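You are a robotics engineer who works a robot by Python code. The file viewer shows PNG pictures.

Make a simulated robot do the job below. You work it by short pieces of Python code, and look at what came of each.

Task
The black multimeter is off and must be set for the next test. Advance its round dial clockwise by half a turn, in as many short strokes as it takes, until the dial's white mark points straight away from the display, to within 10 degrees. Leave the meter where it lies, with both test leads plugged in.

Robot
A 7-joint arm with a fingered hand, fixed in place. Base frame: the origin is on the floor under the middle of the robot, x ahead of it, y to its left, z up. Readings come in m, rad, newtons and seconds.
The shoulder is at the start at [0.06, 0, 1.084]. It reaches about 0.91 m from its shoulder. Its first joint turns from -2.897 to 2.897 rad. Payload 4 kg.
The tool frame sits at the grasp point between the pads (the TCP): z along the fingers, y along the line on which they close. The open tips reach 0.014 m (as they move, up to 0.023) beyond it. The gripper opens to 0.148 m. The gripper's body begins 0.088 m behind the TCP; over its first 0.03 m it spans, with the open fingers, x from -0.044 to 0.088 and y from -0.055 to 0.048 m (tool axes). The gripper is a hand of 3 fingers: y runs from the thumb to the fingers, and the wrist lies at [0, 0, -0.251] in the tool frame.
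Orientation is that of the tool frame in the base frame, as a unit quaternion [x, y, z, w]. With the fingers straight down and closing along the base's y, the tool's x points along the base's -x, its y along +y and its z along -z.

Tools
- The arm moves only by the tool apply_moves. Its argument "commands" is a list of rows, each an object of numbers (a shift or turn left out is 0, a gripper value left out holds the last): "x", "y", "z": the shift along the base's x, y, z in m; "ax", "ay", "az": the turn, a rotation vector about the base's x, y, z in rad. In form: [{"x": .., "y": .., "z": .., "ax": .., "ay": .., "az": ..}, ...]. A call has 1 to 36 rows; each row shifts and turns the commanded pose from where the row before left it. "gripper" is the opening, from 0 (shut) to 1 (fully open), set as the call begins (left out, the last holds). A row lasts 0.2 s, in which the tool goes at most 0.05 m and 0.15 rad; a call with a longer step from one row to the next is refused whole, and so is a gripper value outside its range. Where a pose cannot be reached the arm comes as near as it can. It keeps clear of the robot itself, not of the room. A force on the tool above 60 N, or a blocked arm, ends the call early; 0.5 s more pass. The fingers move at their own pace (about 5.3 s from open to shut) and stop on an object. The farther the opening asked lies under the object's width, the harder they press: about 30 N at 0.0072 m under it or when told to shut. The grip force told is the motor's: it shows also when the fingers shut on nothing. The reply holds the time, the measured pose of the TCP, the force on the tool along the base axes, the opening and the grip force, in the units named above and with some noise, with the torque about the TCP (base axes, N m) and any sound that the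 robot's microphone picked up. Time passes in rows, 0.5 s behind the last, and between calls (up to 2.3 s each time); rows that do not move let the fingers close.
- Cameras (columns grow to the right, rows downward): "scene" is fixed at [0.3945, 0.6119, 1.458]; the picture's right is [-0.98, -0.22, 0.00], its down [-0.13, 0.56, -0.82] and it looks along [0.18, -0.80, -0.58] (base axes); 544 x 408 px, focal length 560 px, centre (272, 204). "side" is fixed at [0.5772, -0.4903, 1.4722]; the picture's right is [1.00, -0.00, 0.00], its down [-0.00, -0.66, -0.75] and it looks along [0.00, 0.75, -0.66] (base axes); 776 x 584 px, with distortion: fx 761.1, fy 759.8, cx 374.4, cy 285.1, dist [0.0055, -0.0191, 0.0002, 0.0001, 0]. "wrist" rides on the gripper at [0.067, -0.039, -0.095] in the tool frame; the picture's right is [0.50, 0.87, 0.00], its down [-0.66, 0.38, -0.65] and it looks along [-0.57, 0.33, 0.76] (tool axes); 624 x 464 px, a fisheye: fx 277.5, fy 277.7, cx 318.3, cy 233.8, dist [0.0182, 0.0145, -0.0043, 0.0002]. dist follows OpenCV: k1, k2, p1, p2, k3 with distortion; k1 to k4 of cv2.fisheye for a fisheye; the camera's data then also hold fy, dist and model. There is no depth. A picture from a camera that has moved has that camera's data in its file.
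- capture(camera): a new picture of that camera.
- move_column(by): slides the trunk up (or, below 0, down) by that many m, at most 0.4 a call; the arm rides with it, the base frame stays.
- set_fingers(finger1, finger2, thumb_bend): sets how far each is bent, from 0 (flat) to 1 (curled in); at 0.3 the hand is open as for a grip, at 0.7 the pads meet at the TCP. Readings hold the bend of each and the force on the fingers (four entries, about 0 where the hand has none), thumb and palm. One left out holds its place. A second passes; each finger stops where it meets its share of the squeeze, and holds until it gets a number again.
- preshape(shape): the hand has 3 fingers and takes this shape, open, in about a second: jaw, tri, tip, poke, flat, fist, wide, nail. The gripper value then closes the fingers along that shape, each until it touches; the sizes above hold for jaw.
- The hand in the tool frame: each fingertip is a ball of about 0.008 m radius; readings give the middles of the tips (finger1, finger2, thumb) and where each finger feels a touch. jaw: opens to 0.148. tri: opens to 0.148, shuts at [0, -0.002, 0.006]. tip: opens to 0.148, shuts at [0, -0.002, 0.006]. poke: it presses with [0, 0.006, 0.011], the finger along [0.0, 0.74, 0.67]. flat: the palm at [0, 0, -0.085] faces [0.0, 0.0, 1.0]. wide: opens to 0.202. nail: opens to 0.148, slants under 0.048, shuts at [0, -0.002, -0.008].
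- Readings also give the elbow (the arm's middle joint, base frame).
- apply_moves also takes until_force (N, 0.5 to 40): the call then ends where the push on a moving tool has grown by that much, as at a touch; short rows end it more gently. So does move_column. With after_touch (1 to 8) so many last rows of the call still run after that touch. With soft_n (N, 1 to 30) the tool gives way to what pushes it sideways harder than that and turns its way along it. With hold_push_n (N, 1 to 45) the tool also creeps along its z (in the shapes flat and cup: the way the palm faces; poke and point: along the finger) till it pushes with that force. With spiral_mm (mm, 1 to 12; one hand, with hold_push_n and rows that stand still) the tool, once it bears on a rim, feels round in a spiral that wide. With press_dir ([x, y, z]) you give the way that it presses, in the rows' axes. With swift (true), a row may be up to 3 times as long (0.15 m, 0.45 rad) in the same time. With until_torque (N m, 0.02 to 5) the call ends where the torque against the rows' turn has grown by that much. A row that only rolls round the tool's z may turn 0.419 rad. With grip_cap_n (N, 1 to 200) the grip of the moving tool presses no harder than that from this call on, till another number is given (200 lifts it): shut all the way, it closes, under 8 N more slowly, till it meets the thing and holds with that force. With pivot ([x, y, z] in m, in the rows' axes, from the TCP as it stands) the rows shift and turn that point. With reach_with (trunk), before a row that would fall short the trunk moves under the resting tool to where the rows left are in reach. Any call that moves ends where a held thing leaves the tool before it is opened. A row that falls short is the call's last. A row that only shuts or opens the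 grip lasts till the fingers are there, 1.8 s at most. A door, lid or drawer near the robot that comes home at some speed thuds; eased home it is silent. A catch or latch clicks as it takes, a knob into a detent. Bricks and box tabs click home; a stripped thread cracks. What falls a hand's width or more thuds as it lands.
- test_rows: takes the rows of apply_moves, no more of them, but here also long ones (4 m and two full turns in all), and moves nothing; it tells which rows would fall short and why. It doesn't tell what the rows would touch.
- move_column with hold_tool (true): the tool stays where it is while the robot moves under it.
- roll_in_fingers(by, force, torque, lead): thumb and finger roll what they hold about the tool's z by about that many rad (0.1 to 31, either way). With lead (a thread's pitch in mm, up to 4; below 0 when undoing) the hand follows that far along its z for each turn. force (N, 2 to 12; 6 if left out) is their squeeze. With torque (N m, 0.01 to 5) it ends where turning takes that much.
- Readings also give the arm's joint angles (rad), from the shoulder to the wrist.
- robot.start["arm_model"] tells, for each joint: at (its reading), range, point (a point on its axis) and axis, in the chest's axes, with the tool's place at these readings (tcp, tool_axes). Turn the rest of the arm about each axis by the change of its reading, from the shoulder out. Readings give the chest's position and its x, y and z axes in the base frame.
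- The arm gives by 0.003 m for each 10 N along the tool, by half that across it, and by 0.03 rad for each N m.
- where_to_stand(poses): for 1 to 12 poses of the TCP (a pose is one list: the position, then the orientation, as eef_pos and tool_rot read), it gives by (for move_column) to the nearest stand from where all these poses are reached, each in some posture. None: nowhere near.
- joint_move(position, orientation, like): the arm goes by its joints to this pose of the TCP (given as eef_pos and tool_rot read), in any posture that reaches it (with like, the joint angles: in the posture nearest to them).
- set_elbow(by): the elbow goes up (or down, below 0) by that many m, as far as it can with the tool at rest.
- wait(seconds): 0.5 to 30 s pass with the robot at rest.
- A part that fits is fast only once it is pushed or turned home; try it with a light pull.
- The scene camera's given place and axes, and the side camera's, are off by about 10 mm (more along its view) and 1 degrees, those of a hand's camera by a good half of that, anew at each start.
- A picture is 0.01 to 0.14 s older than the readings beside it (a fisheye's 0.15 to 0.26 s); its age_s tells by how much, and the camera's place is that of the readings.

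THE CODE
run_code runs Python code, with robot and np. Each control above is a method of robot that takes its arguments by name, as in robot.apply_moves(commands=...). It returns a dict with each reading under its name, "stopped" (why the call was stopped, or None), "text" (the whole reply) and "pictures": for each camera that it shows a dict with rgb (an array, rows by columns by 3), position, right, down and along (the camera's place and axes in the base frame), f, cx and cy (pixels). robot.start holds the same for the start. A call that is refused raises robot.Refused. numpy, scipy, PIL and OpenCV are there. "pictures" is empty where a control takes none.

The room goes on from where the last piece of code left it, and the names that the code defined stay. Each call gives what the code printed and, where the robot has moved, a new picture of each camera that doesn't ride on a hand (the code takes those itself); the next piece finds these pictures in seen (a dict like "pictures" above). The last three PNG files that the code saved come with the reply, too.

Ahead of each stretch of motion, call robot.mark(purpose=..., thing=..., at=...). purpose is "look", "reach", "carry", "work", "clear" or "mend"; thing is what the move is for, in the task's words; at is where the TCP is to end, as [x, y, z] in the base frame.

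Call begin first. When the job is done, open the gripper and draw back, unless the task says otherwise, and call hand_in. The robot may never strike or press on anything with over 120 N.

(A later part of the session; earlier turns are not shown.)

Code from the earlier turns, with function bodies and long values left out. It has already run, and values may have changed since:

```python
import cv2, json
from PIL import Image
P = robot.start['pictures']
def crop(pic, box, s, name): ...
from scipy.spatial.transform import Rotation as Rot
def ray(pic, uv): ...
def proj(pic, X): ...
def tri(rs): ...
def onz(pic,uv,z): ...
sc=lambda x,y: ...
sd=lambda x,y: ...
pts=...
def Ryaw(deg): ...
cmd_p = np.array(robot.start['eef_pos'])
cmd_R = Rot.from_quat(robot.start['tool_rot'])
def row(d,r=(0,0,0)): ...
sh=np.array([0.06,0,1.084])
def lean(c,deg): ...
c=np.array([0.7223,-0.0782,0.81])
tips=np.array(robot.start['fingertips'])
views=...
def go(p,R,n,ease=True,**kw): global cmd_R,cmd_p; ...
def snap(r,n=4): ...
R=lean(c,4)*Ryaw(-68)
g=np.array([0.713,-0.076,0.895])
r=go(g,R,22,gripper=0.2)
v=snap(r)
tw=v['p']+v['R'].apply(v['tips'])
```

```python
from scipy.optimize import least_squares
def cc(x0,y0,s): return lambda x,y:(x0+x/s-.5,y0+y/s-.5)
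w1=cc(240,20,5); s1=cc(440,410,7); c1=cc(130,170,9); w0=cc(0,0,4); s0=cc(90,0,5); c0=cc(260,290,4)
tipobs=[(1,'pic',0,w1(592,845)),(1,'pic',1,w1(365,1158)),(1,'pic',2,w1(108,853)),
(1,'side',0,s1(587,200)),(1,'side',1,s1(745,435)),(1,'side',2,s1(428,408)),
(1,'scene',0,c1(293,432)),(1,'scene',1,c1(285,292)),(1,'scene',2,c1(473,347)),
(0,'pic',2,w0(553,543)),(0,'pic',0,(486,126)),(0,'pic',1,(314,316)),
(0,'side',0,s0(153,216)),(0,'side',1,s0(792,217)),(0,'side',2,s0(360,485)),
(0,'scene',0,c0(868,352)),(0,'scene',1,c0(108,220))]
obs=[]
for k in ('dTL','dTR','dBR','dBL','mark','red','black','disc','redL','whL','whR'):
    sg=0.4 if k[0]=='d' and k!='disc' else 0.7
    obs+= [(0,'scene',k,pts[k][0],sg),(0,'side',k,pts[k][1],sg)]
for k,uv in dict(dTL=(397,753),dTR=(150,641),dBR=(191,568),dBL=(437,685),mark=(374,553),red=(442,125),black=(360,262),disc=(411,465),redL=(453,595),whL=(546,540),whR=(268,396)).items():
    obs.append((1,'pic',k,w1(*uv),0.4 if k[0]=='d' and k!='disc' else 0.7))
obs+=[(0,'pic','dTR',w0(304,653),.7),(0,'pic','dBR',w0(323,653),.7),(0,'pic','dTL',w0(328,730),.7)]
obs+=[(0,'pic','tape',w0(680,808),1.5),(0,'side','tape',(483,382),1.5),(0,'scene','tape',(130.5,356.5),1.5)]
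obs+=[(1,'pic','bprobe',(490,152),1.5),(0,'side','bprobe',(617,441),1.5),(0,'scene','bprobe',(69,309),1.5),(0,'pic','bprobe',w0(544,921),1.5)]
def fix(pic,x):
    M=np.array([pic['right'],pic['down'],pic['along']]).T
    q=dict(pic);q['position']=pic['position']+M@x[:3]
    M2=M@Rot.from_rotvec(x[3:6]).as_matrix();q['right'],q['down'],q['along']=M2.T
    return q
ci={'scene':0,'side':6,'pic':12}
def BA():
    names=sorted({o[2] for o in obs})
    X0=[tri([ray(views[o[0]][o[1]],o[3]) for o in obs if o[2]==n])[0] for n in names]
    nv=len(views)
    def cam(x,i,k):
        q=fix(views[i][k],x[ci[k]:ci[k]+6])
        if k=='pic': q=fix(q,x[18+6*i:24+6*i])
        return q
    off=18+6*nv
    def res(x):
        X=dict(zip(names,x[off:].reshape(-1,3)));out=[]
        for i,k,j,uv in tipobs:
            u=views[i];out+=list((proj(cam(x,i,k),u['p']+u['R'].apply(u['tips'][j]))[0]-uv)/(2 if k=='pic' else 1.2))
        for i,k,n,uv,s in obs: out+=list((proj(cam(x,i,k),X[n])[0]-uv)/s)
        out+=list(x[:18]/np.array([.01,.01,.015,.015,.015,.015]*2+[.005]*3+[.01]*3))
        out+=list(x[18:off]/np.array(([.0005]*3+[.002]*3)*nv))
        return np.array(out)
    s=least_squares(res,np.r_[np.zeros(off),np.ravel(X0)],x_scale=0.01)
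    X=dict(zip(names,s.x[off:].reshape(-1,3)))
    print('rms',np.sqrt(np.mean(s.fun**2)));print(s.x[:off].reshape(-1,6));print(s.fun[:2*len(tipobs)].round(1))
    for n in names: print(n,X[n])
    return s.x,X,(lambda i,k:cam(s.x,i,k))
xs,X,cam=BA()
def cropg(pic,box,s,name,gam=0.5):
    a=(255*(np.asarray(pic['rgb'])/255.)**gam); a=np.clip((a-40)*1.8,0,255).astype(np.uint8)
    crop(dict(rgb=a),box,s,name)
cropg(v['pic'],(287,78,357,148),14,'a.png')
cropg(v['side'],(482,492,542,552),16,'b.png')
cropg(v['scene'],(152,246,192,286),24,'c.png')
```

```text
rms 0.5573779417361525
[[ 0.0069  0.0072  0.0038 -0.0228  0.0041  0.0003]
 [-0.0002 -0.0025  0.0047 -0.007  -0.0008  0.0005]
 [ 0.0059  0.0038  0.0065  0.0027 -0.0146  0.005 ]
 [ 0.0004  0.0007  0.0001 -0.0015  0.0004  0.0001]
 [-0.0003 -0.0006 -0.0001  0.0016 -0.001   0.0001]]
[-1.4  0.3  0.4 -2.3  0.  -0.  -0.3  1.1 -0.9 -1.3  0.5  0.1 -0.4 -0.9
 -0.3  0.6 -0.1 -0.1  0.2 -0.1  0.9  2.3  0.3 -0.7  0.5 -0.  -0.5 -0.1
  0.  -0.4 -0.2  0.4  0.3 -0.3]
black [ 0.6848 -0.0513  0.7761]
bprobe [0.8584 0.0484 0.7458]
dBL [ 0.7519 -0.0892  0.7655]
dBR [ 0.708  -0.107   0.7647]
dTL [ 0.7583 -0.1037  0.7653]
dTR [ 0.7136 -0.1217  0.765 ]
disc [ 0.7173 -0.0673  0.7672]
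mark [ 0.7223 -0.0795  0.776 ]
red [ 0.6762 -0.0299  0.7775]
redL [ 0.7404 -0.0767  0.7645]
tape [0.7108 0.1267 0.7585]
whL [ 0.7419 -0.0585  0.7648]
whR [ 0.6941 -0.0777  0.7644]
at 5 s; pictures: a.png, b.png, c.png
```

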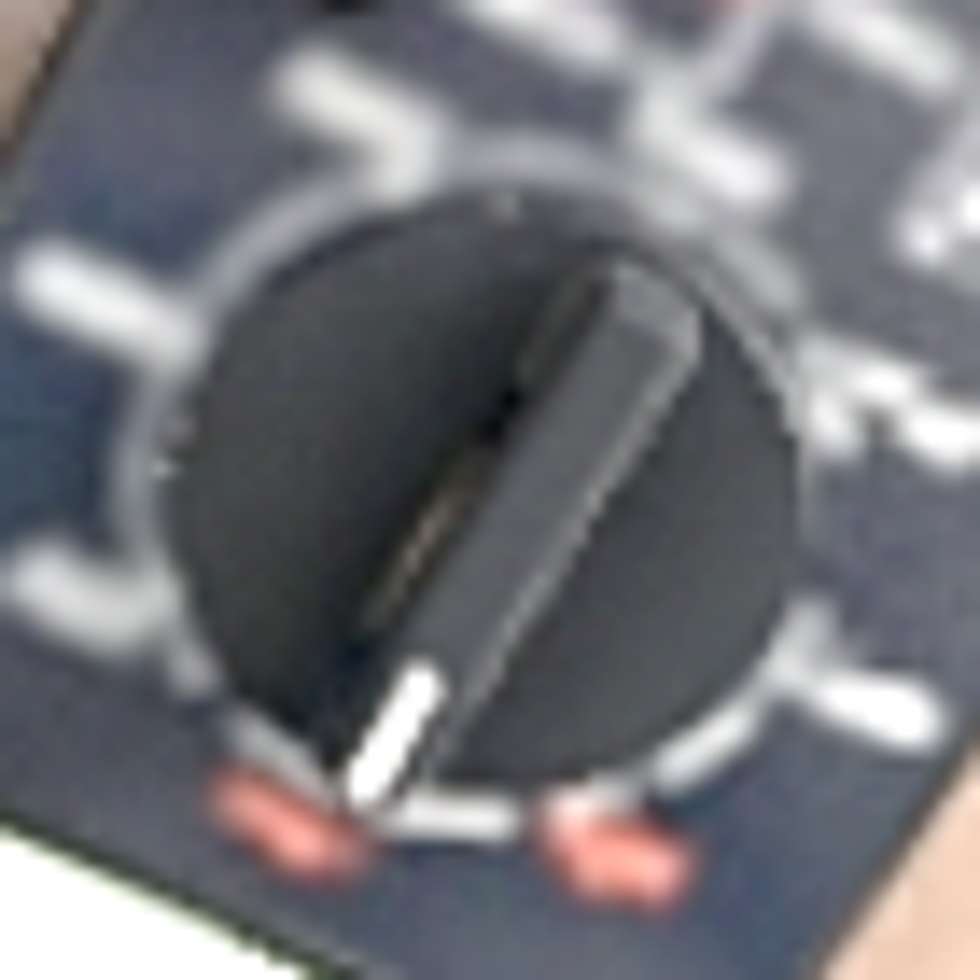

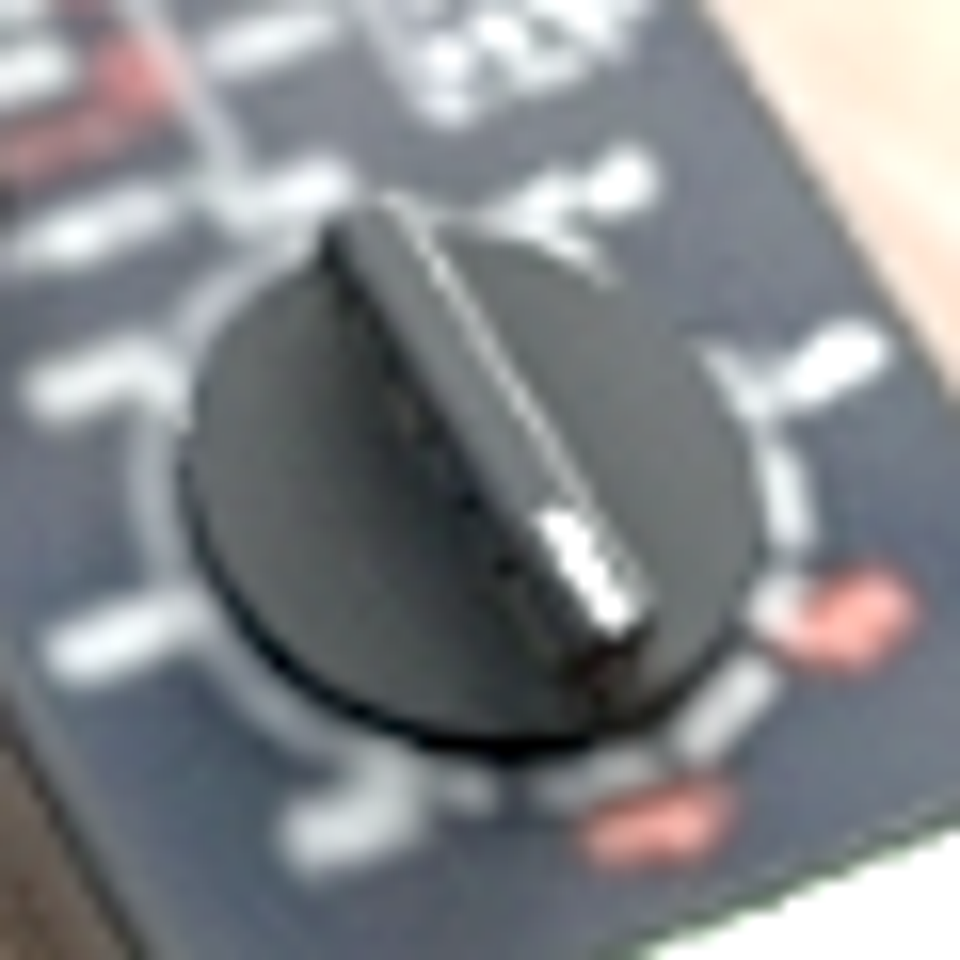

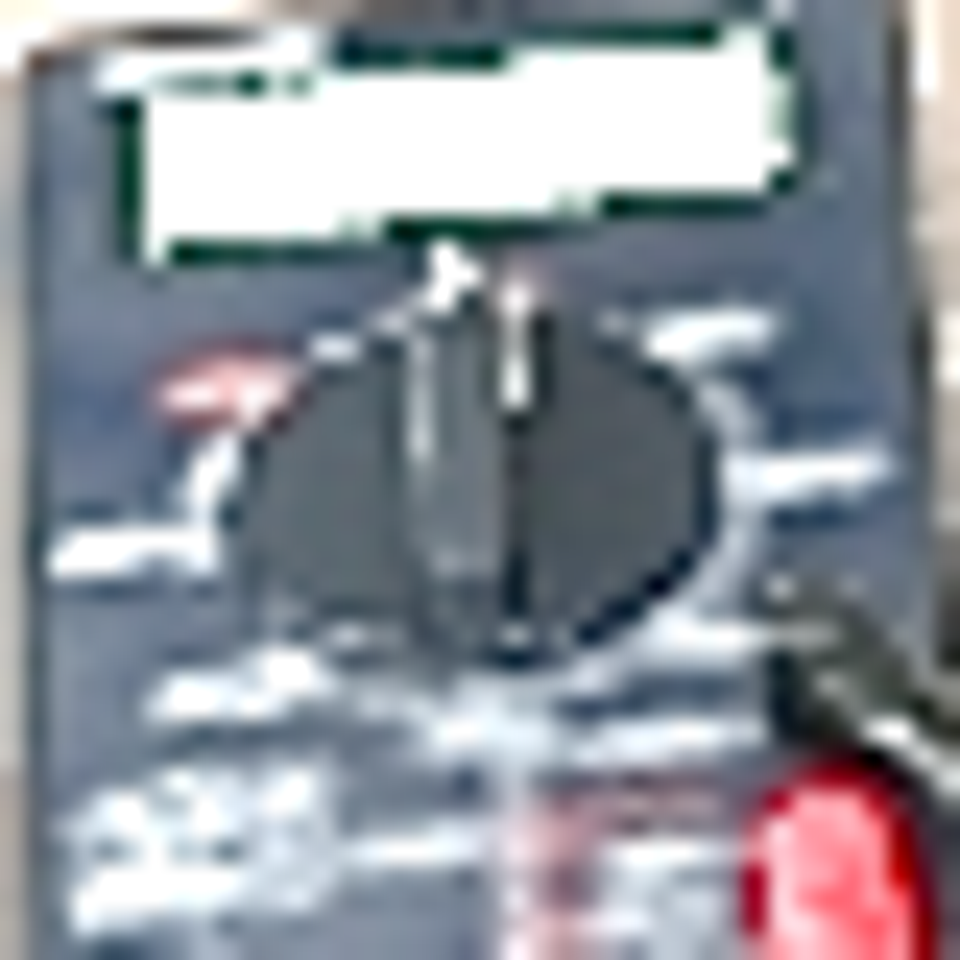

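```python
wa=cc(287,78,14); sa=cc(482,492,16)
W=cam(1,'pic'); S=cam(1,'side')
d=(X['dTL']-X['dTR']+X['dBL']-X['dBR']); ang=np.degrees(np.arctan2(d[1],d[0]))-90; print(ang)
e1=np.array([np.cos(np.radians(ang)),np.sin(np.radians(ang)),0]); e2=np.array([-e1[1],e1[0],0])
def loc(p): q=p-X['disc']; return np.round([q@e1*1000,q@e2*1000],1)
for uv in [(590,305),(700,360),(335,775),(425,812),(470,525),(570,575)]: print('bar w',loc(onz(W,wa(*uv),0.7755)))
for uv in [(325,225),(405,190),(565,655),(655,615)]: print('bar s',loc(onz(S,sa(*uv),0.7755)))
for uv in [(165,490),(803,490),(500,200),(490,787)]: print('disc w',loc(onz(W,wa(*uv),0.7672)))
for uv in [(190,470),(765,500),(480,228),(490,735)]: print('disc s',loc(onz(S,sa(*uv),0.7672)))
print(loc(X['black']),loc(X['red']),loc(X['mark']))
am=robot.start['arm_model']; pt=np.array(am['point']); axs=np.array(am['axis'])
for q4 in (0.035,0.1,.2,.3,.4,.5,.6,.747):
    wv=pt[3]+Rot.from_rotvec(axs[3]*(q4-am['at'][3])).apply(pt[5]-pt[3]); print(q4,np.linalg.norm(wv-pt[1]))
c=X['disc']+[0,0,0.0145]
for deg in (1,2,2.5,3):
    R=lean(c,deg)*Ryaw(ang); print(deg,np.linalg.norm(c+R.apply([0,0.004,-0.251])-sh))
```

```text
-68.04298803336881
bar w [-14.3  -2.8]
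bar w [-14.5   3.9]
bar w [16.7 -1.4]
bar w [16.3  4.2]
bar w [-0.1 -2.1]
bar w [-0.2  4.1]
bar s [-14.8  -3.2]
bar s [-15.1   2.9]
bar s [17.6 -4.2]
bar s [17.3  2.4]
disc w [  8.6 -16.7]
disc w [-8.8 14.9]
disc w [-15.3  -8.5]
disc w [16.1  8.6]
disc s [ -6.6 -16.6]
disc s [ 9.1 16.5]
disc s [-15.    9.5]
disc s [16.9 -8. ]
[-27.  -24.2] [-50.1 -24.1] [13.1  0.1]
0.035 0.6611769139098188
0.1 0.6628242345763863
0.2 0.6639917196078554
0.3 0.6635001511781355
0.4 0.6613507594497965
0.5 0.6575489233813557
0.6 0.6521041574601187
0.747 0.6411473159476286
1 0.661927666778383
2 0.6575642359003753
2.5 0.655385368470756
3 0.6532086476326697
at 5 s; pictures: none, as the robot has not moved
```

```python
ctr=X['disc']+0.0007*e1
R=lean(ctr,2.5)*Ryaw(ang)
ggrasp=ctr+[0,0,0.008]+R.apply([0,0.0038,-0.006])
print(ggrasp)
robot.mark(purpose='reach',thing="multimeter's dial",at=ggrasp.tolist())
r=go(ggrasp+[0,0,0.02],R,8,gripper=0.165)
v=snap(r)
crop(v['pic'],(220,70,420,290),5,'a.png')
crop(v['side'],(440,454,590,584),7,'b.png')
crop(v['scene'],(130,220,220,310),10,'c.png')
```

```text
[ 0.7209 -0.0665  0.7813]
clock: 8.1
eef_pos: [0.7197, -0.0678, 0.8013]
tool_rot: [0.559, 0.829, 0.008, 0.019]
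force: [0.6, 0.1, -0.3]
torque: [0.02, 0.03, 0.0]
width: 0.0228
grasp_force: 0.2
shape: jaw
bend: [0.63, 0.63, 0.64]
finger forces: [0.0, 0.0, 0.1, 0.1, 0.1, 0.0]
fingertips: [[0.017, 0.0101, 0.0069], [-0.0168, 0.01, 0.0061], [-0.0004, -0.0205, 0.0057]]
joint angles: [0.028, 1.395, -0.244, 0.548, 0.251, 1.173, -0.545]
elbow: [0.3943, -0.0204, 1.1077]
joints allow a turn about the tool's z of: [3.665, -2.618]
trunk travel left (down, up): [-0.519, 0.071]
chest position: [-0.0005, -0.0055, 1.1057]
chest axes: [[1.0, 0.0, -0.0001], [0.0, 1.0, 0.005], [0.0001, -0.005, 1.0]]
at 8 s; pictures: scene, side, a.png, b.png, c.png
```

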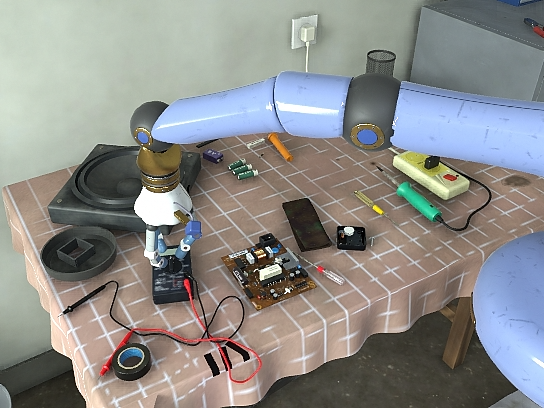

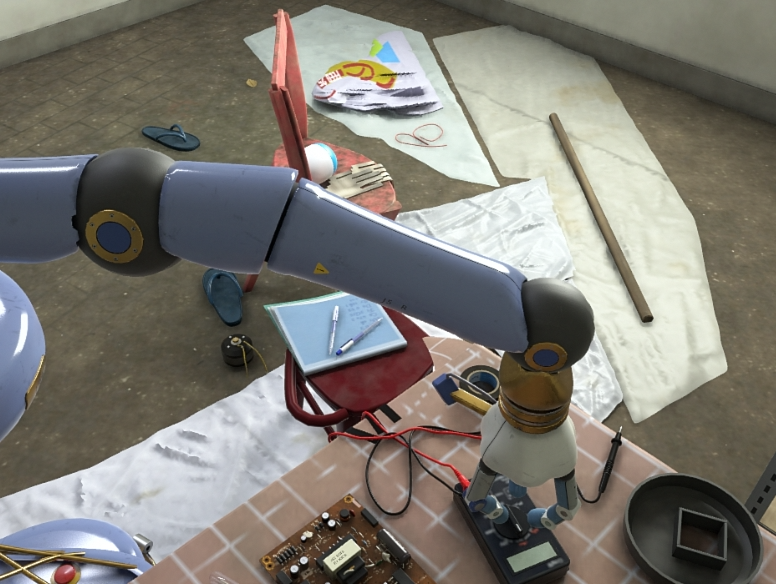

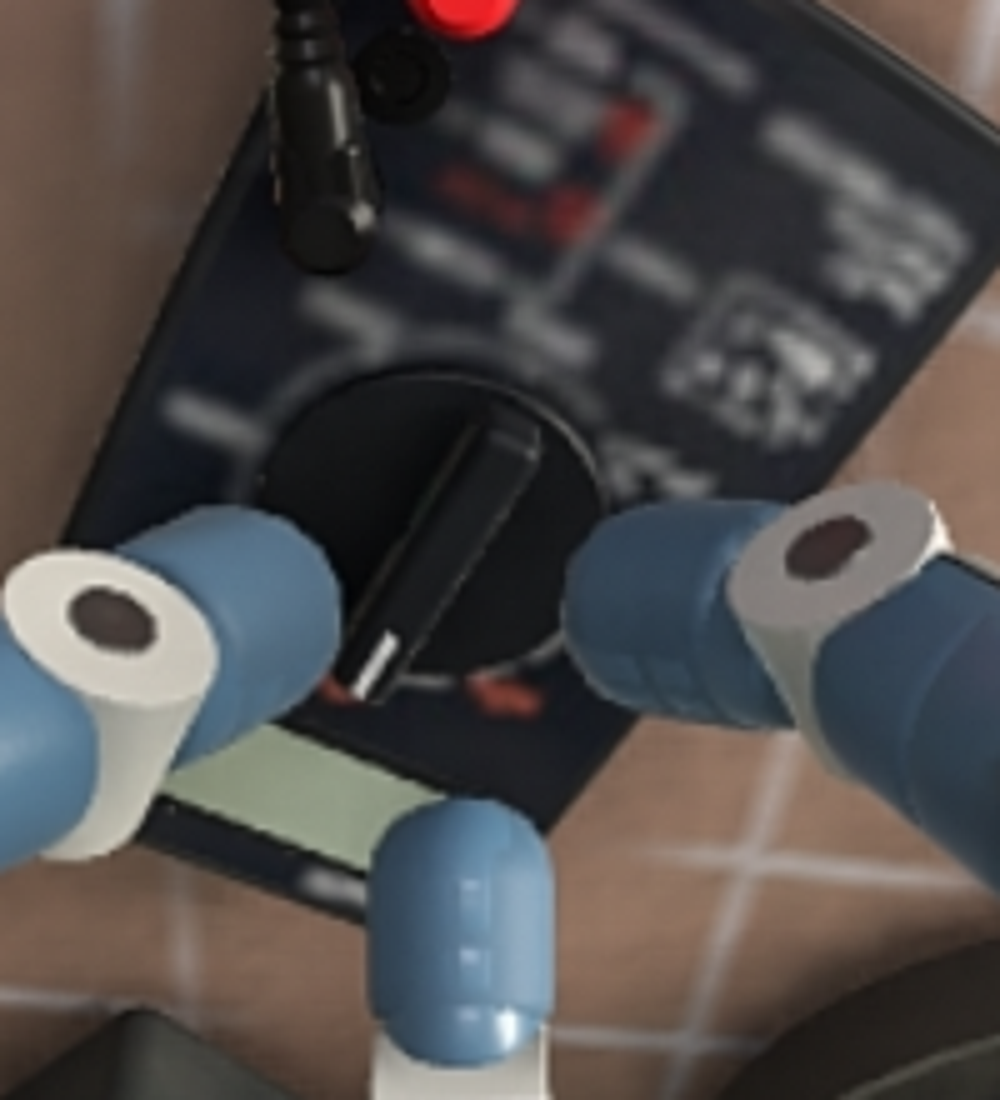

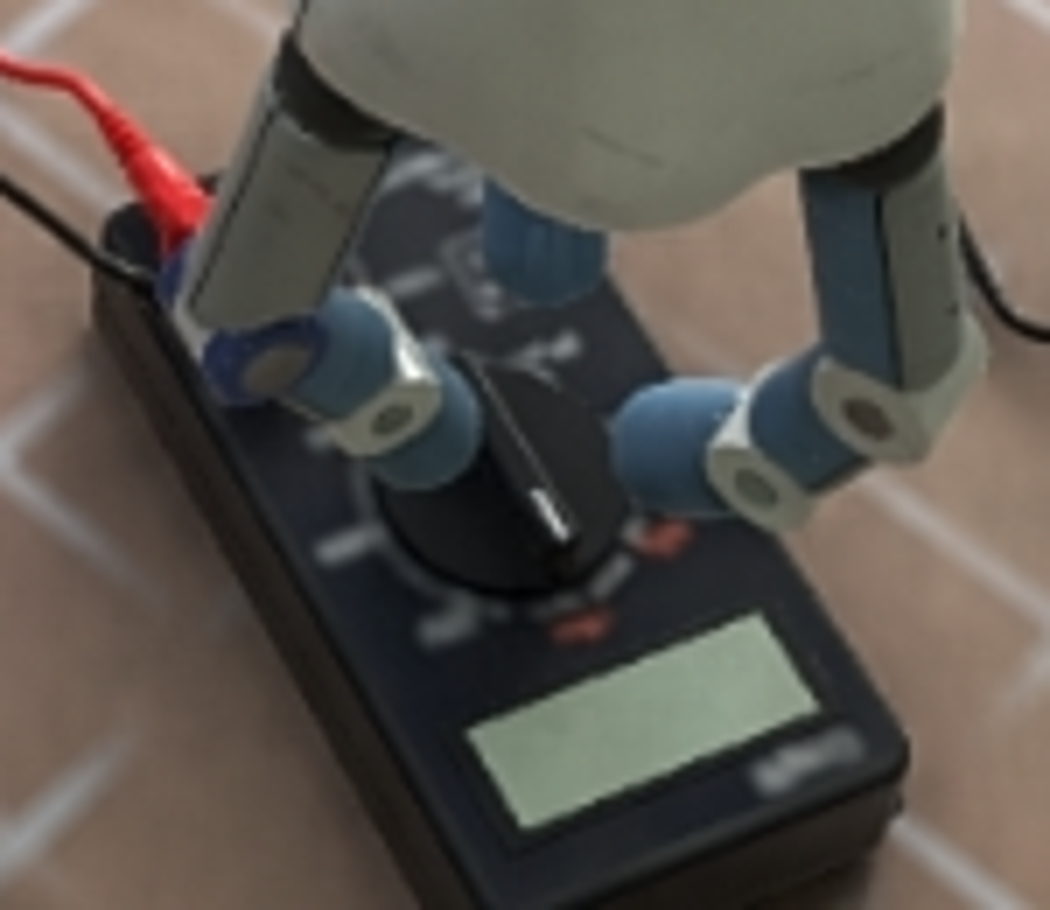

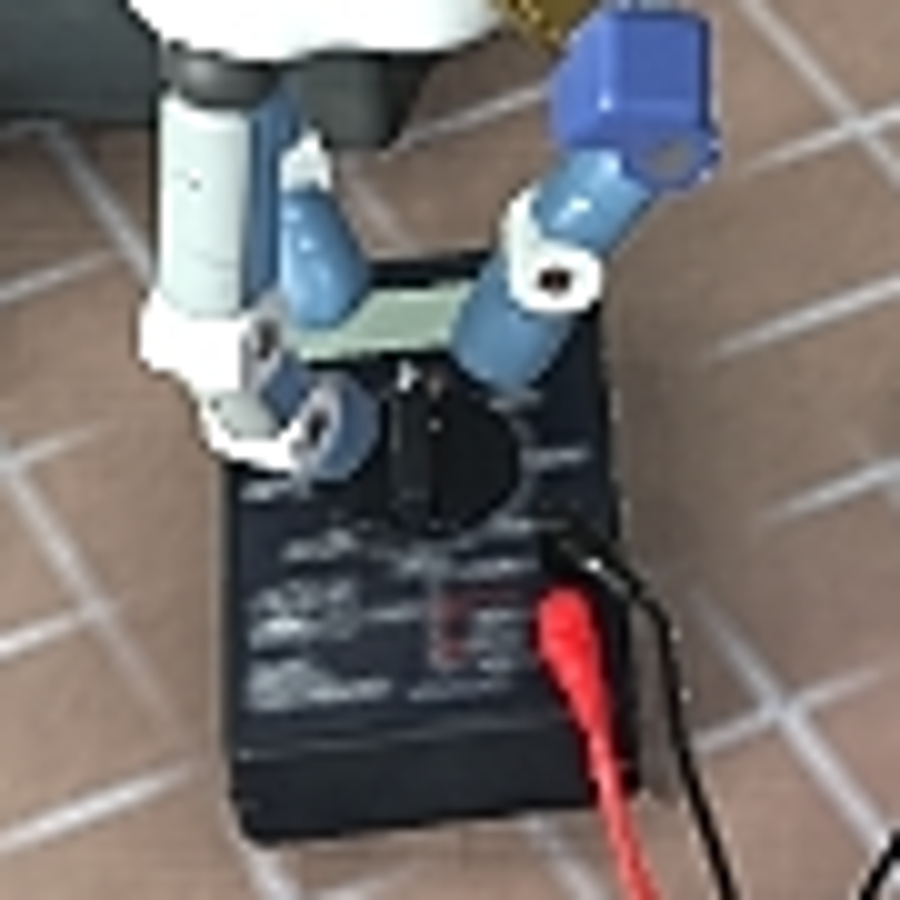

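```python
w2=cc(220,70,5); s2=cc(440,454,7); c2=cc(130,220,10)
tipobs+=[(2,'pic',0,w2(665,607)),(2,'pic',1,w2(461,890)),(2,'pic',2,w2(238,611)),
(2,'side',0,s2(546,243)),(2,'side',1,s2(675,448)),(2,'side',2,s2(417,424)),
(2,'scene',0,c2(333,432)),(2,'scene',1,c2(322,283)),(2,'scene',2,c2(500,342))]
for k,uv in dict(mark=(376,665),disc=(430,530),redL=(508,696),whR=(210,420),black=(330,222)).items():
    print(k,proj(cam(1,'pic') and fix(v['pic'],xs[12:18]),X[k])[0]-w2(*uv))
    obs.append((2,'pic',k,w2(*uv),0.8))
obs+=[(2,'pic','r1',w2(628,128),.7),(1,'pic','r1',w1(535,214),.5),(0,'side','r1',sd(322,247),.5),
      (2,'pic','r2',w2(570,217),.7),(1,'pic','r2',w1(498,272),.5),(0,'side','r2',sd(352,303),.5),(0,'scene','r2',sc(402,510),.8)]
xs,X,cam=BA()
W=cam(2,'pic');S=cam(2,'side')
for uv in [(475,430),(537,455),(337,680),(385,700)]: print('bar w',loc(onz(W,w2(*uv),X['mark'][2]-.0005)))
for uv in [(258,485),(430,373),(560,425),(605,505),(470,672),(545,630),(320,408)]: print('disc w',loc(onz(W,w2(*uv),X['disc'][2])))
for t in v['p']+v['R'].apply(v['tips']): print(loc(t),t[2])
def fk(r):
    q=np.array(r['joint angles'])-am['at']; p=np.array(am['tcp']); M=np.array(am['tool_axes']).T
    for i in range(6,-1,-1):
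        Q=Rot.from_rotvec(axs[i]*q[i]); p=pt[i]+Q.apply(p-pt[i]); M=Q.as_matrix()@M
    C=np.array(r['chest axes']).T
    return np.array(r['chest position'])+C@p
print(fk(r),cmd_p, v['pic']['position']-v['R'].apply([0.067,-0.039,-0.095]))
```

```text
mark [-1.6243 -0.5878]
disc [ 0.0338 -2.3899]
redL [-1.648  -1.3612]
whR [-1.9802 -2.3062]
black [-1.6024 -2.4686]
rms 0.5953635526927114
[[ 0.0067  0.0082  0.0041 -0.021   0.0046 -0.0004]
 [-0.0013 -0.0012  0.0051 -0.0053  0.0006  0.0006]
 [ 0.0054  0.0036  0.0059  0.002  -0.0152  0.0038]
 [ 0.0006  0.0007  0.0003 -0.0012  0.0008  0.0008]
 [-0.0001 -0.0005  0.0001  0.0006 -0.0006 -0.0005]
 [-0.0004 -0.0002 -0.0003  0.0007 -0.0008 -0.0001]]
[-1.   0.2  0.8 -2.5  0.6 -0.2 -0.1  1.  -0.7 -1.4  0.7  0.  -0.6 -0.6
 -0.4  1.  -0.2  0.2  0.8  0.1  1.   2.7  0.5 -0.7  0.3 -0.  -0.6 -0.1
 -0.1 -0.5 -0.1  0.4  0.3 -0.3 -0.9  0.5 -0.1 -1.1 -0.7  1.1 -0.4  1.4
 -1.3 -0.8 -0.1 -0.3 -0.3 -0.9  0.4  0.3  0.4 -0.8]
black [ 0.6845 -0.0517  0.777 ]
bprobe [0.858  0.048  0.7463]
dBL [ 0.7515 -0.0896  0.7663]
dBR [ 0.7076 -0.1074  0.7656]
dTL [ 0.7579 -0.104   0.7661]
dTR [ 0.7132 -0.122   0.7659]
disc [ 0.7167 -0.068   0.7684]
mark [ 0.7219 -0.0797  0.7763]
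r1 [ 0.6962 -0.0285  0.7664]
r2 [ 0.7    -0.038   0.7655]
red [ 0.6759 -0.0303  0.7784]
redL [ 0.7401 -0.0769  0.7651]
tape [0.7106 0.1263 0.7593]
whL [ 0.7415 -0.0589  0.7655]
whR [ 0.694  -0.078   0.7652]
bar w [-15.1  -3.5]
bar w [-15.6   2.7]
bar w [16.5 -2.2]
bar w [16.5  3.3]
disc w [  3.6 -17.7]
disc w [-15.1  -8.3]
disc w [-16.3   5.1]
disc w [-10.8  13.6]
disc w [13.9 11.9]
disc w [ 5.2 16.2]
disc w [ -6.9 -15.9]
[-15.9  13.2] 0.7943708938785998
[17.8 13.1] 0.7959291122205036
[  1.5 -17.4] 0.7949065971302218
[ 0.7196 -0.0634  0.7771] [ 0.7209 -0.0665  0.8013] [ 0.7209 -0.0676  0.7987]
at 8 s; pictures: none, as the robot has not moved
```

```python
rows=[row([0,0.0001,-0.004])]*4+[row([0,0,-0.001])]*2+[row([0,0,-0.0006])]*7
r=robot.apply_moves(commands=rows,until_force=2.5)
print(r['text'])
v=snap(r)
crop(v['pic'],(220,100,420,300),5,'a.png')
crop(v['side'],(440,454,590,584),7,'b.png')
crop(v['scene'],(130,220,220,310),10,'c.png')
```

```text
clock: 10.7
eef_pos: [0.7196, -0.0645, 0.7821]
tool_rot: [0.558, 0.829, 0.009, 0.018]
force: [-0.3, 0.6, 0.5]
torque: [-0.03, 0.03, 0.02]
width: 0.0236
grasp_force: 0.0
shape: jaw
bend: [0.63, 0.63, 0.63]
finger forces: [0.0, 0.0, 0.0, 0.0, 0.3, 0.0]
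fingertips: [[0.017, 0.0101, 0.0069], [-0.0168, 0.01, 0.0061], [-0.0004, -0.0205, 0.0057]]
joint angles: [0.03, 1.431, -0.241, 0.525, 0.25, 1.159, -0.539]
elbow: [0.3995, -0.0197, 1.0922]
joints allow a turn about the tool's z of: [3.665, -2.618]
trunk travel left (down, up): [-0.519, 0.071]
chest position: [-0.0006, -0.0055, 1.1056]
chest axes: [[1.0, 0.0, -0.0001], [0.0, 1.0, 0.005], [0.0001, -0.005, 1.0]]
stopped in row 10: the force on the tool changed by as much as was asked; the commanded pose now lies on the row's line, as far along as the tool got
at 11 s; pictures: scene, side, a.png, b.png, c.png
```

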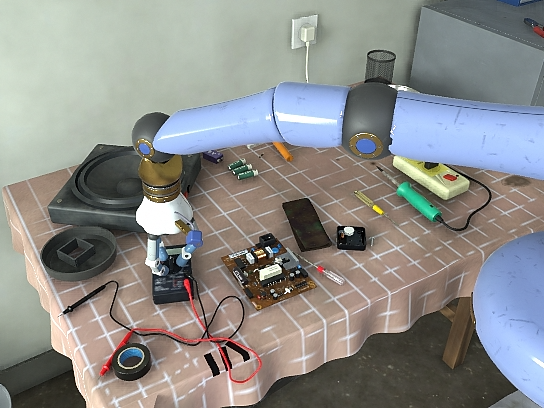

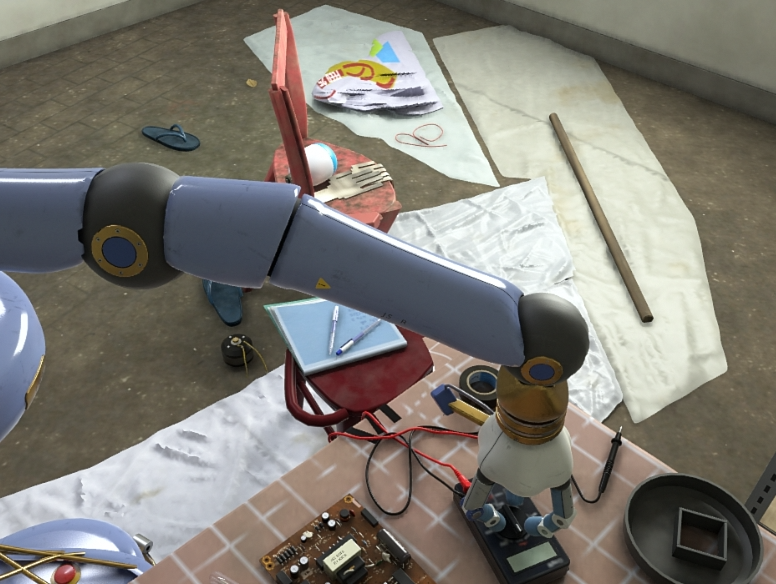

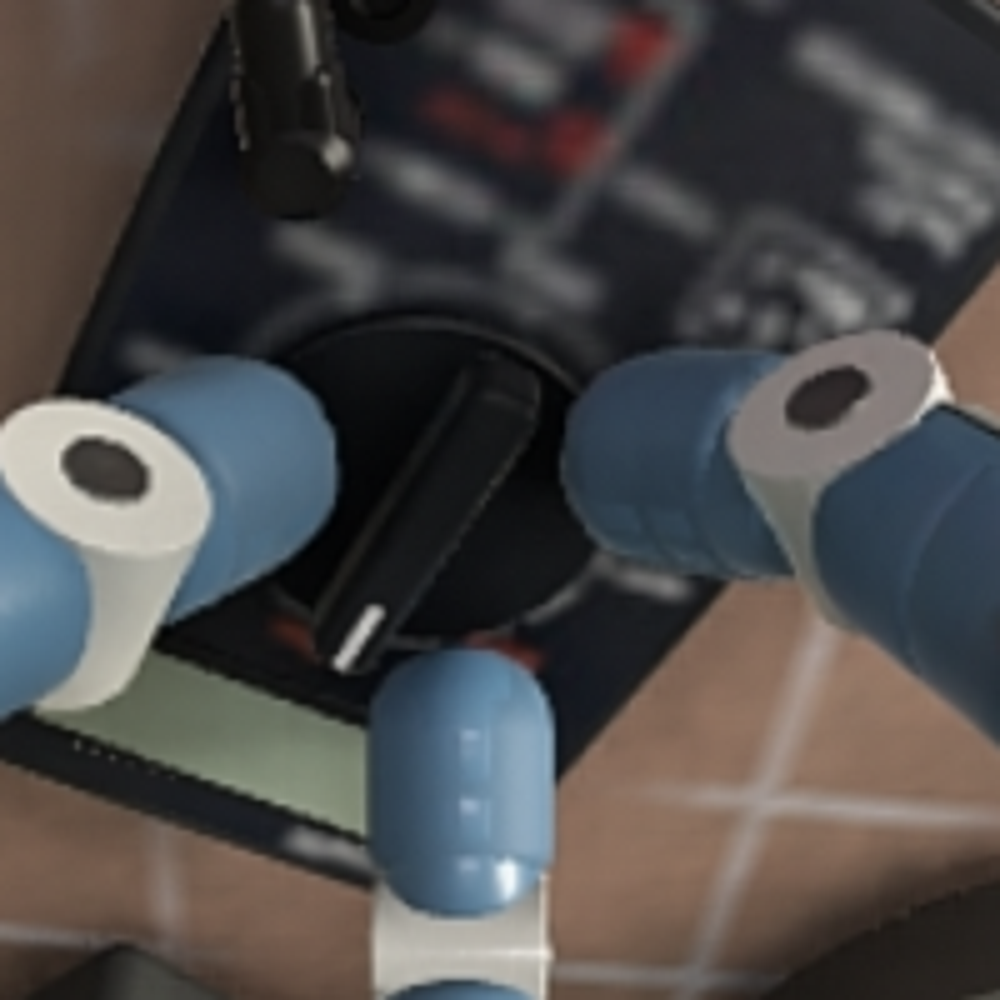

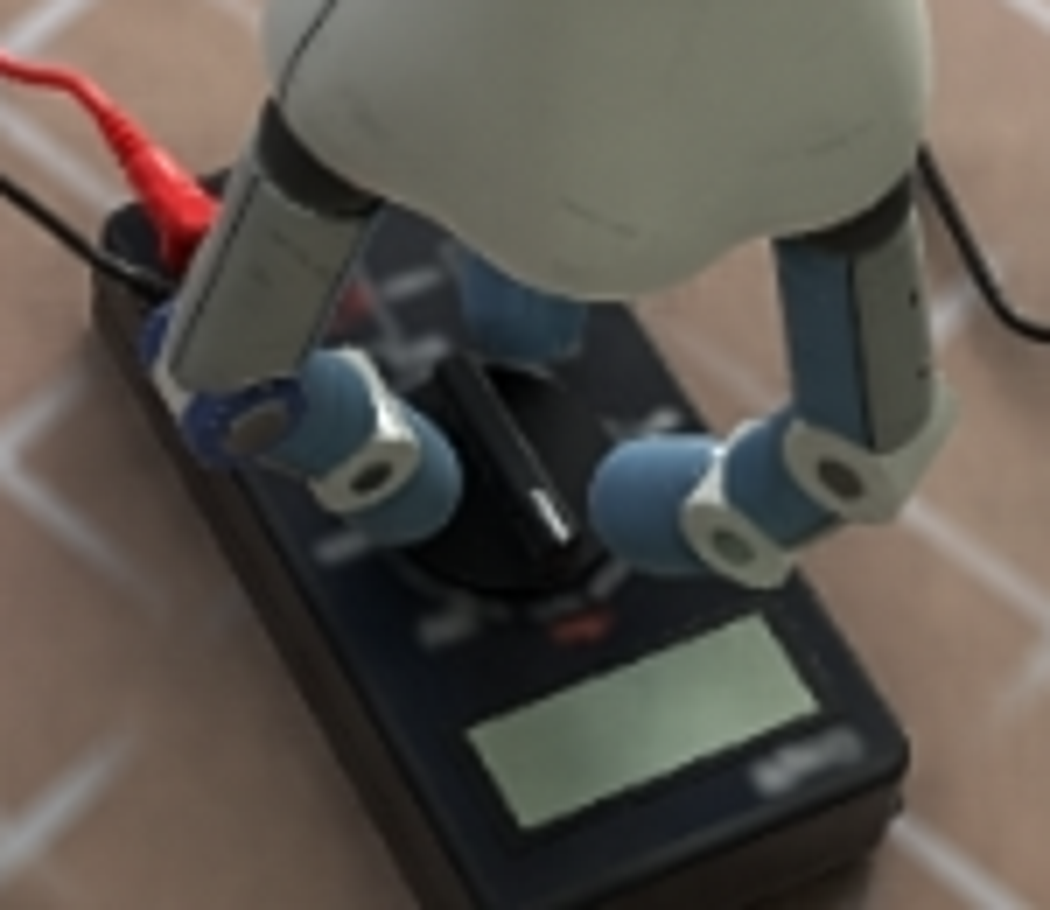

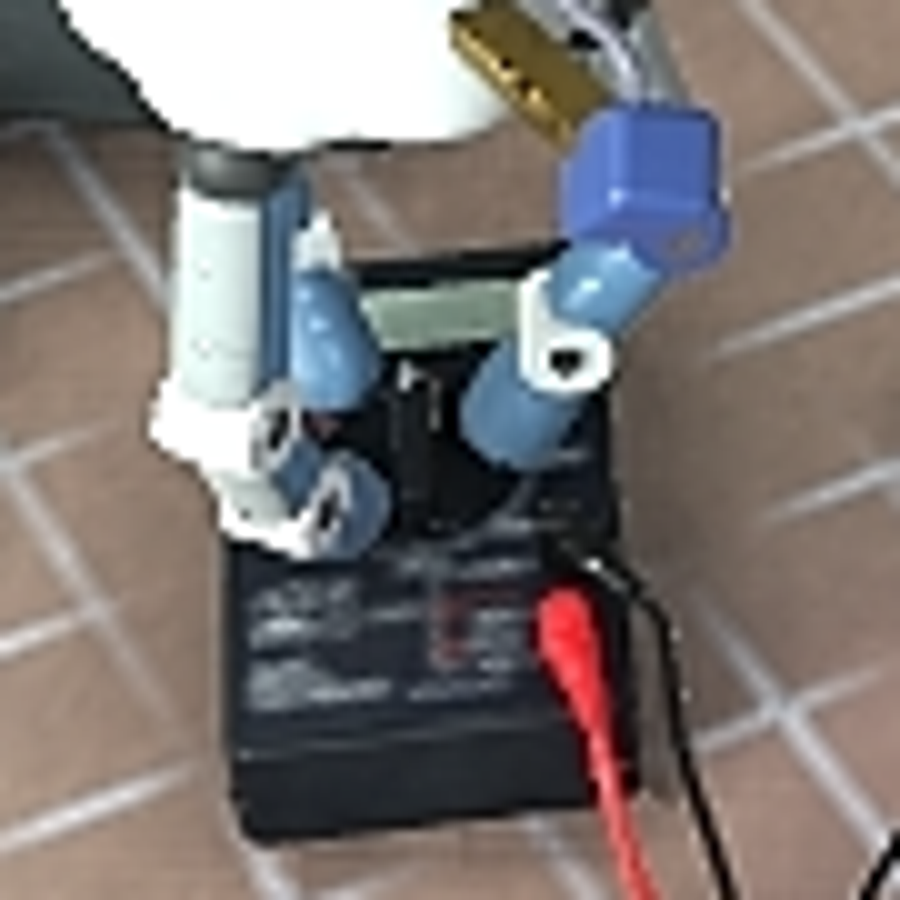

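```python
# wrist camera in the tool frame
Wt=dict(v['pic']); Ms=[];ps=[]
for i in range(3):
    q=cam(i,'pic');u=views[i]
    ps.append(u['R'].inv().apply(q['position']-u['p']));Ms.append(u['R'].inv().apply([q[k] for k in ('right','down','along')]))
Wt['position']=np.mean(ps,0);Wt['right'],Wt['down'],Wt['along']=np.mean(Ms,0)
print(np.array(ps))
w3=cc(220,100,5)
for uv,t in zip([(663,456),(461,740),(233,460)],v['tips']): print('tip',onz(Wt,w3(*uv),0.006),t)
for z in (0.005,0.006):
    B=np.array([onz(Wt,w3(*uv),z) for uv in [(470,385),(540,412),(318,655),(365,678)]]);print(B,B.mean(0))
print(fk(r), v['pic']['position']-v['R'].apply([0.067,-0.039,-0.095]))
S=cam(2,'side');C=cam(2,'scene')
for a,b in (((525,303),(345,510)),((654,505),(335,368)),((398,480),(510,420))):
    t,e=tri([ray(S,s2(*a)),ray(C,c2(*b))]);print(loc(t),t[2],e)
print(tri([ray(S,pts['mark'][1]),ray(C,pts['mark'][0])]),tri([ray(S,pts['disc'][1]),ray(C,pts['disc'][0])]))
```

```text
[[ 0.0638 -0.0318 -0.0922]
 [ 0.0642 -0.0309 -0.0922]
 [ 0.0639 -0.0306 -0.0904]]
tip [0.0177 0.0098 0.006 ] [0.017  0.0101 0.0069]
tip [-0.0189  0.0107  0.006 ] [-0.0168  0.01    0.0061]
tip [-0.0002 -0.0212  0.006 ] [-0.0004 -0.0205  0.0057]
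[[ 0.0161 -0.0075  0.005 ]
 [ 0.0167 -0.0014  0.005 ]
 [-0.0152 -0.0062  0.005 ]
 [-0.0156 -0.0012  0.005 ]] [ 0.0005 -0.0041  0.005 ]
[[ 0.0156 -0.0072  0.006 ]
 [ 0.0162 -0.0011  0.006 ]
 [-0.016  -0.006   0.006 ]
 [-0.0164 -0.0009  0.006 ]] [-0.0001 -0.0038  0.006 ]
[ 0.7192 -0.0627  0.7604] [ 0.7211 -0.0654  0.7811]
[-19.   13.5] 0.7765988790585154 [np.float64(0.0009411373960891361), np.float64(0.0009411373960892351)]
[17.4 14.1] 0.7773208641544663 [np.float64(0.0004339411797475572), np.float64(0.00043394117974742845)]
[ -0.5 -16.8] 0.7760940037742212 [np.float64(0.00026561615810900824), np.float64(0.000265616158109061)]
(array([ 0.7222, -0.0801,  0.7773]), [np.float64(0.00048497908243308506), np.float64(0.00048497908243337265)]) (array([ 0.7174, -0.0677,  0.7682]), [np.float64(0.00032103645420271485), np.float64(0.0003210364542031723)])
at 11 s; pictures: none, as the robot has not moved
```

```python
r=robot.apply_moves(commands=[row([0,0,0])]*2,gripper=0.0,grip_cap_n=12)
print(r['text'])
def show(r):
    v=snap(r)
    crop(v['pic'],(220,100,420,300),5,'a.png')
    crop(v['side'],(440,454,590,584),7,'b.png')
    crop(v['scene'],(130,220,220,310),10,'c.png')
    return v
v=show(r)
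```

```text
clock: 12.2
eef_pos: [0.7202, -0.0675, 0.7836]
tool_rot: [0.559, 0.829, 0.008, 0.019]
force: [-0.7, -0.9, 2.0]
mean force: [0.37, 0.05, 1.13]
torque: [0.0, -0.02, 0.0]
width: 0.0092
grasp_force: 11.7
shape: jaw
bend: [0.7, 0.72, 0.67]
finger forces: [0.0, 0.0, 0.0, 0.1, 9.9, 0.1]
fingertips: [[0.0086, 0.0046, 0.0033], [-0.0046, 0.0052, 0.0038], [0.0002, -0.012, 0.0048]]
touch: [-, -, [0.0001, -0.0075, 0.0075]]
joint angles: [0.031, 1.431, -0.241, 0.525, 0.25, 1.159, -0.541]
elbow: [0.3995, -0.0197, 1.0922]
joints allow a turn about the tool's z of: [3.665, -2.618]
trunk travel left (down, up): [-0.519, 0.071]
chest position: [-0.0008, -0.0056, 1.1057]
chest axes: [[1.0, -0.0001, 0.0001], [0.0001, 1.0, 0.005], [-0.0001, -0.005, 1.0]]
at 12 s; pictures: scene, side, a.png, b.png, c.png
```

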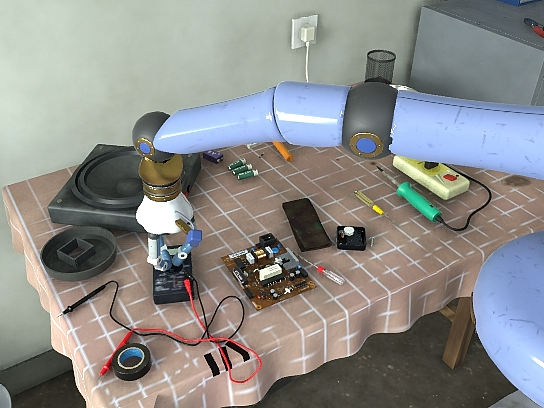

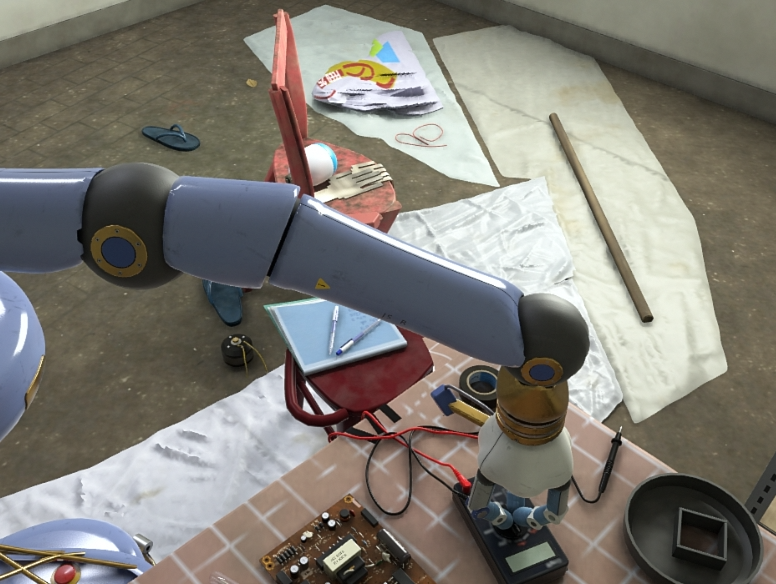

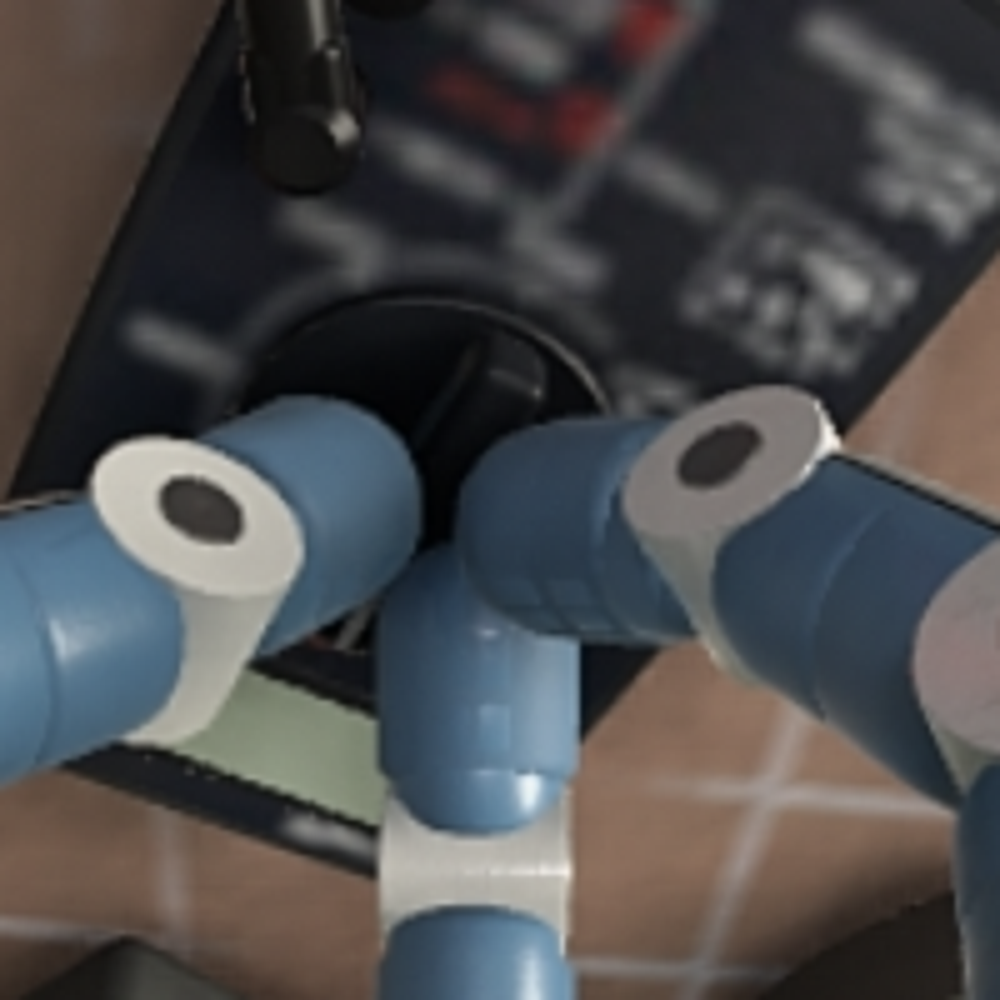

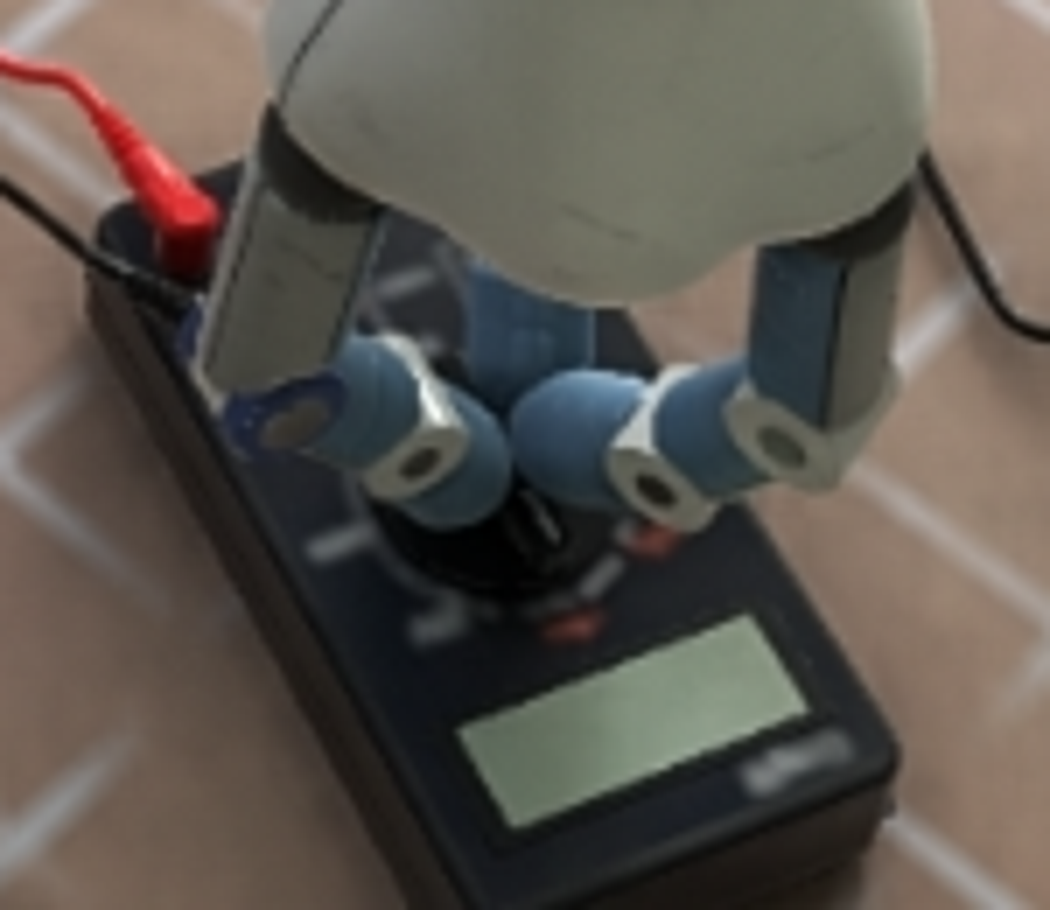

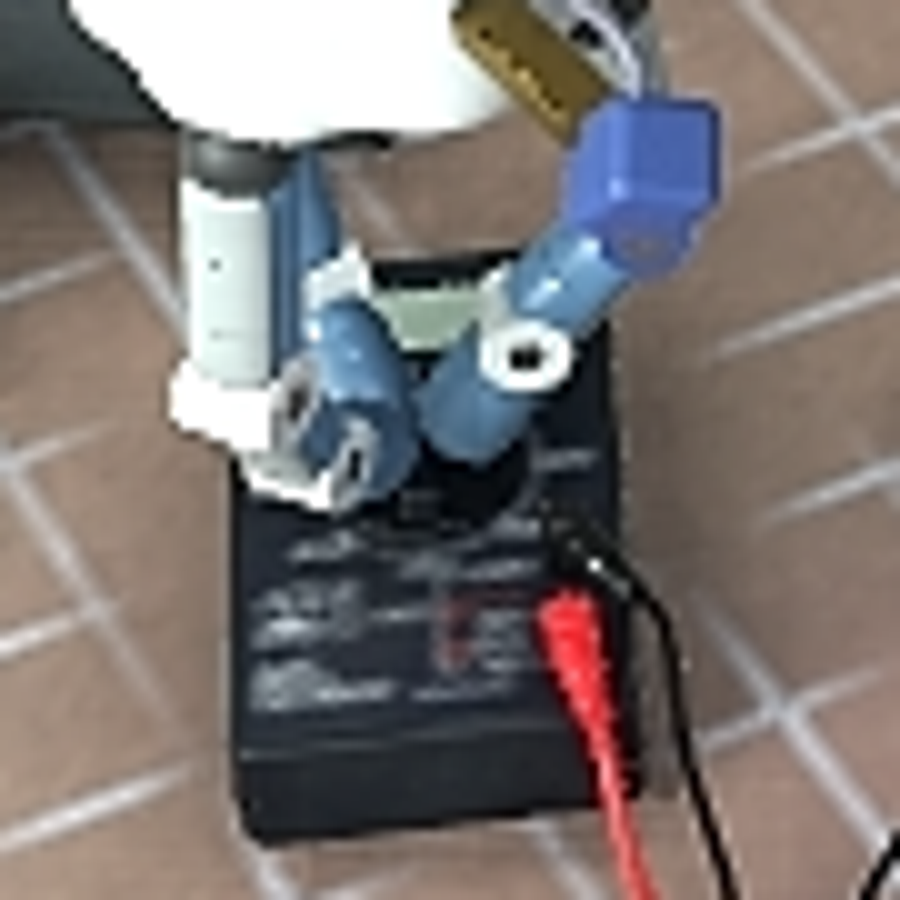

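```python
def rect(rgb,z,half=0.045,res=0.0001):
    g=np.arange(-half,half,res); xx,yy=np.meshgrid(g,g)
    uv=proj(Wt,np.c_[xx.ravel(),yy.ravel(),np.full(xx.size,z)]).astype(np.float32)
    im=cv2.remap(np.asarray(rgb),uv[:,0].reshape(xx.shape),uv[:,1].reshape(xx.shape),cv2.INTER_CUBIC)
    return np.clip((255*(im/255.)**.5-30)*1.6,0,255).astype(np.uint8)
def grid(im):
    im=im.copy()
    for k in range(50,900,100):
        for j in range(50,900,100): cv2.drawMarker(im,(k,j),(255,255,0) if (k,j)!=(450,450) else (255,0,0),cv2.MARKER_CROSS,10,1)
    return im
a=grid(rect(views[-2]['pic']['rgb'],0.014));cv2.circle(a,(450,412),180,(0,255,0),1)
b=grid(rect(views[-1]['pic']['rgb'],0.014));cv2.circle(b,(468,405),180,(0,255,0),1)
Image.fromarray(a).save('a.png');Image.fromarray(b).save('b.png');Image.fromarray(grid(rect(views[-1]['pic']['rgb'],0.006))).save('c.png')
```

```text
at 12 s; pictures: a.png, b.png, c.png
```

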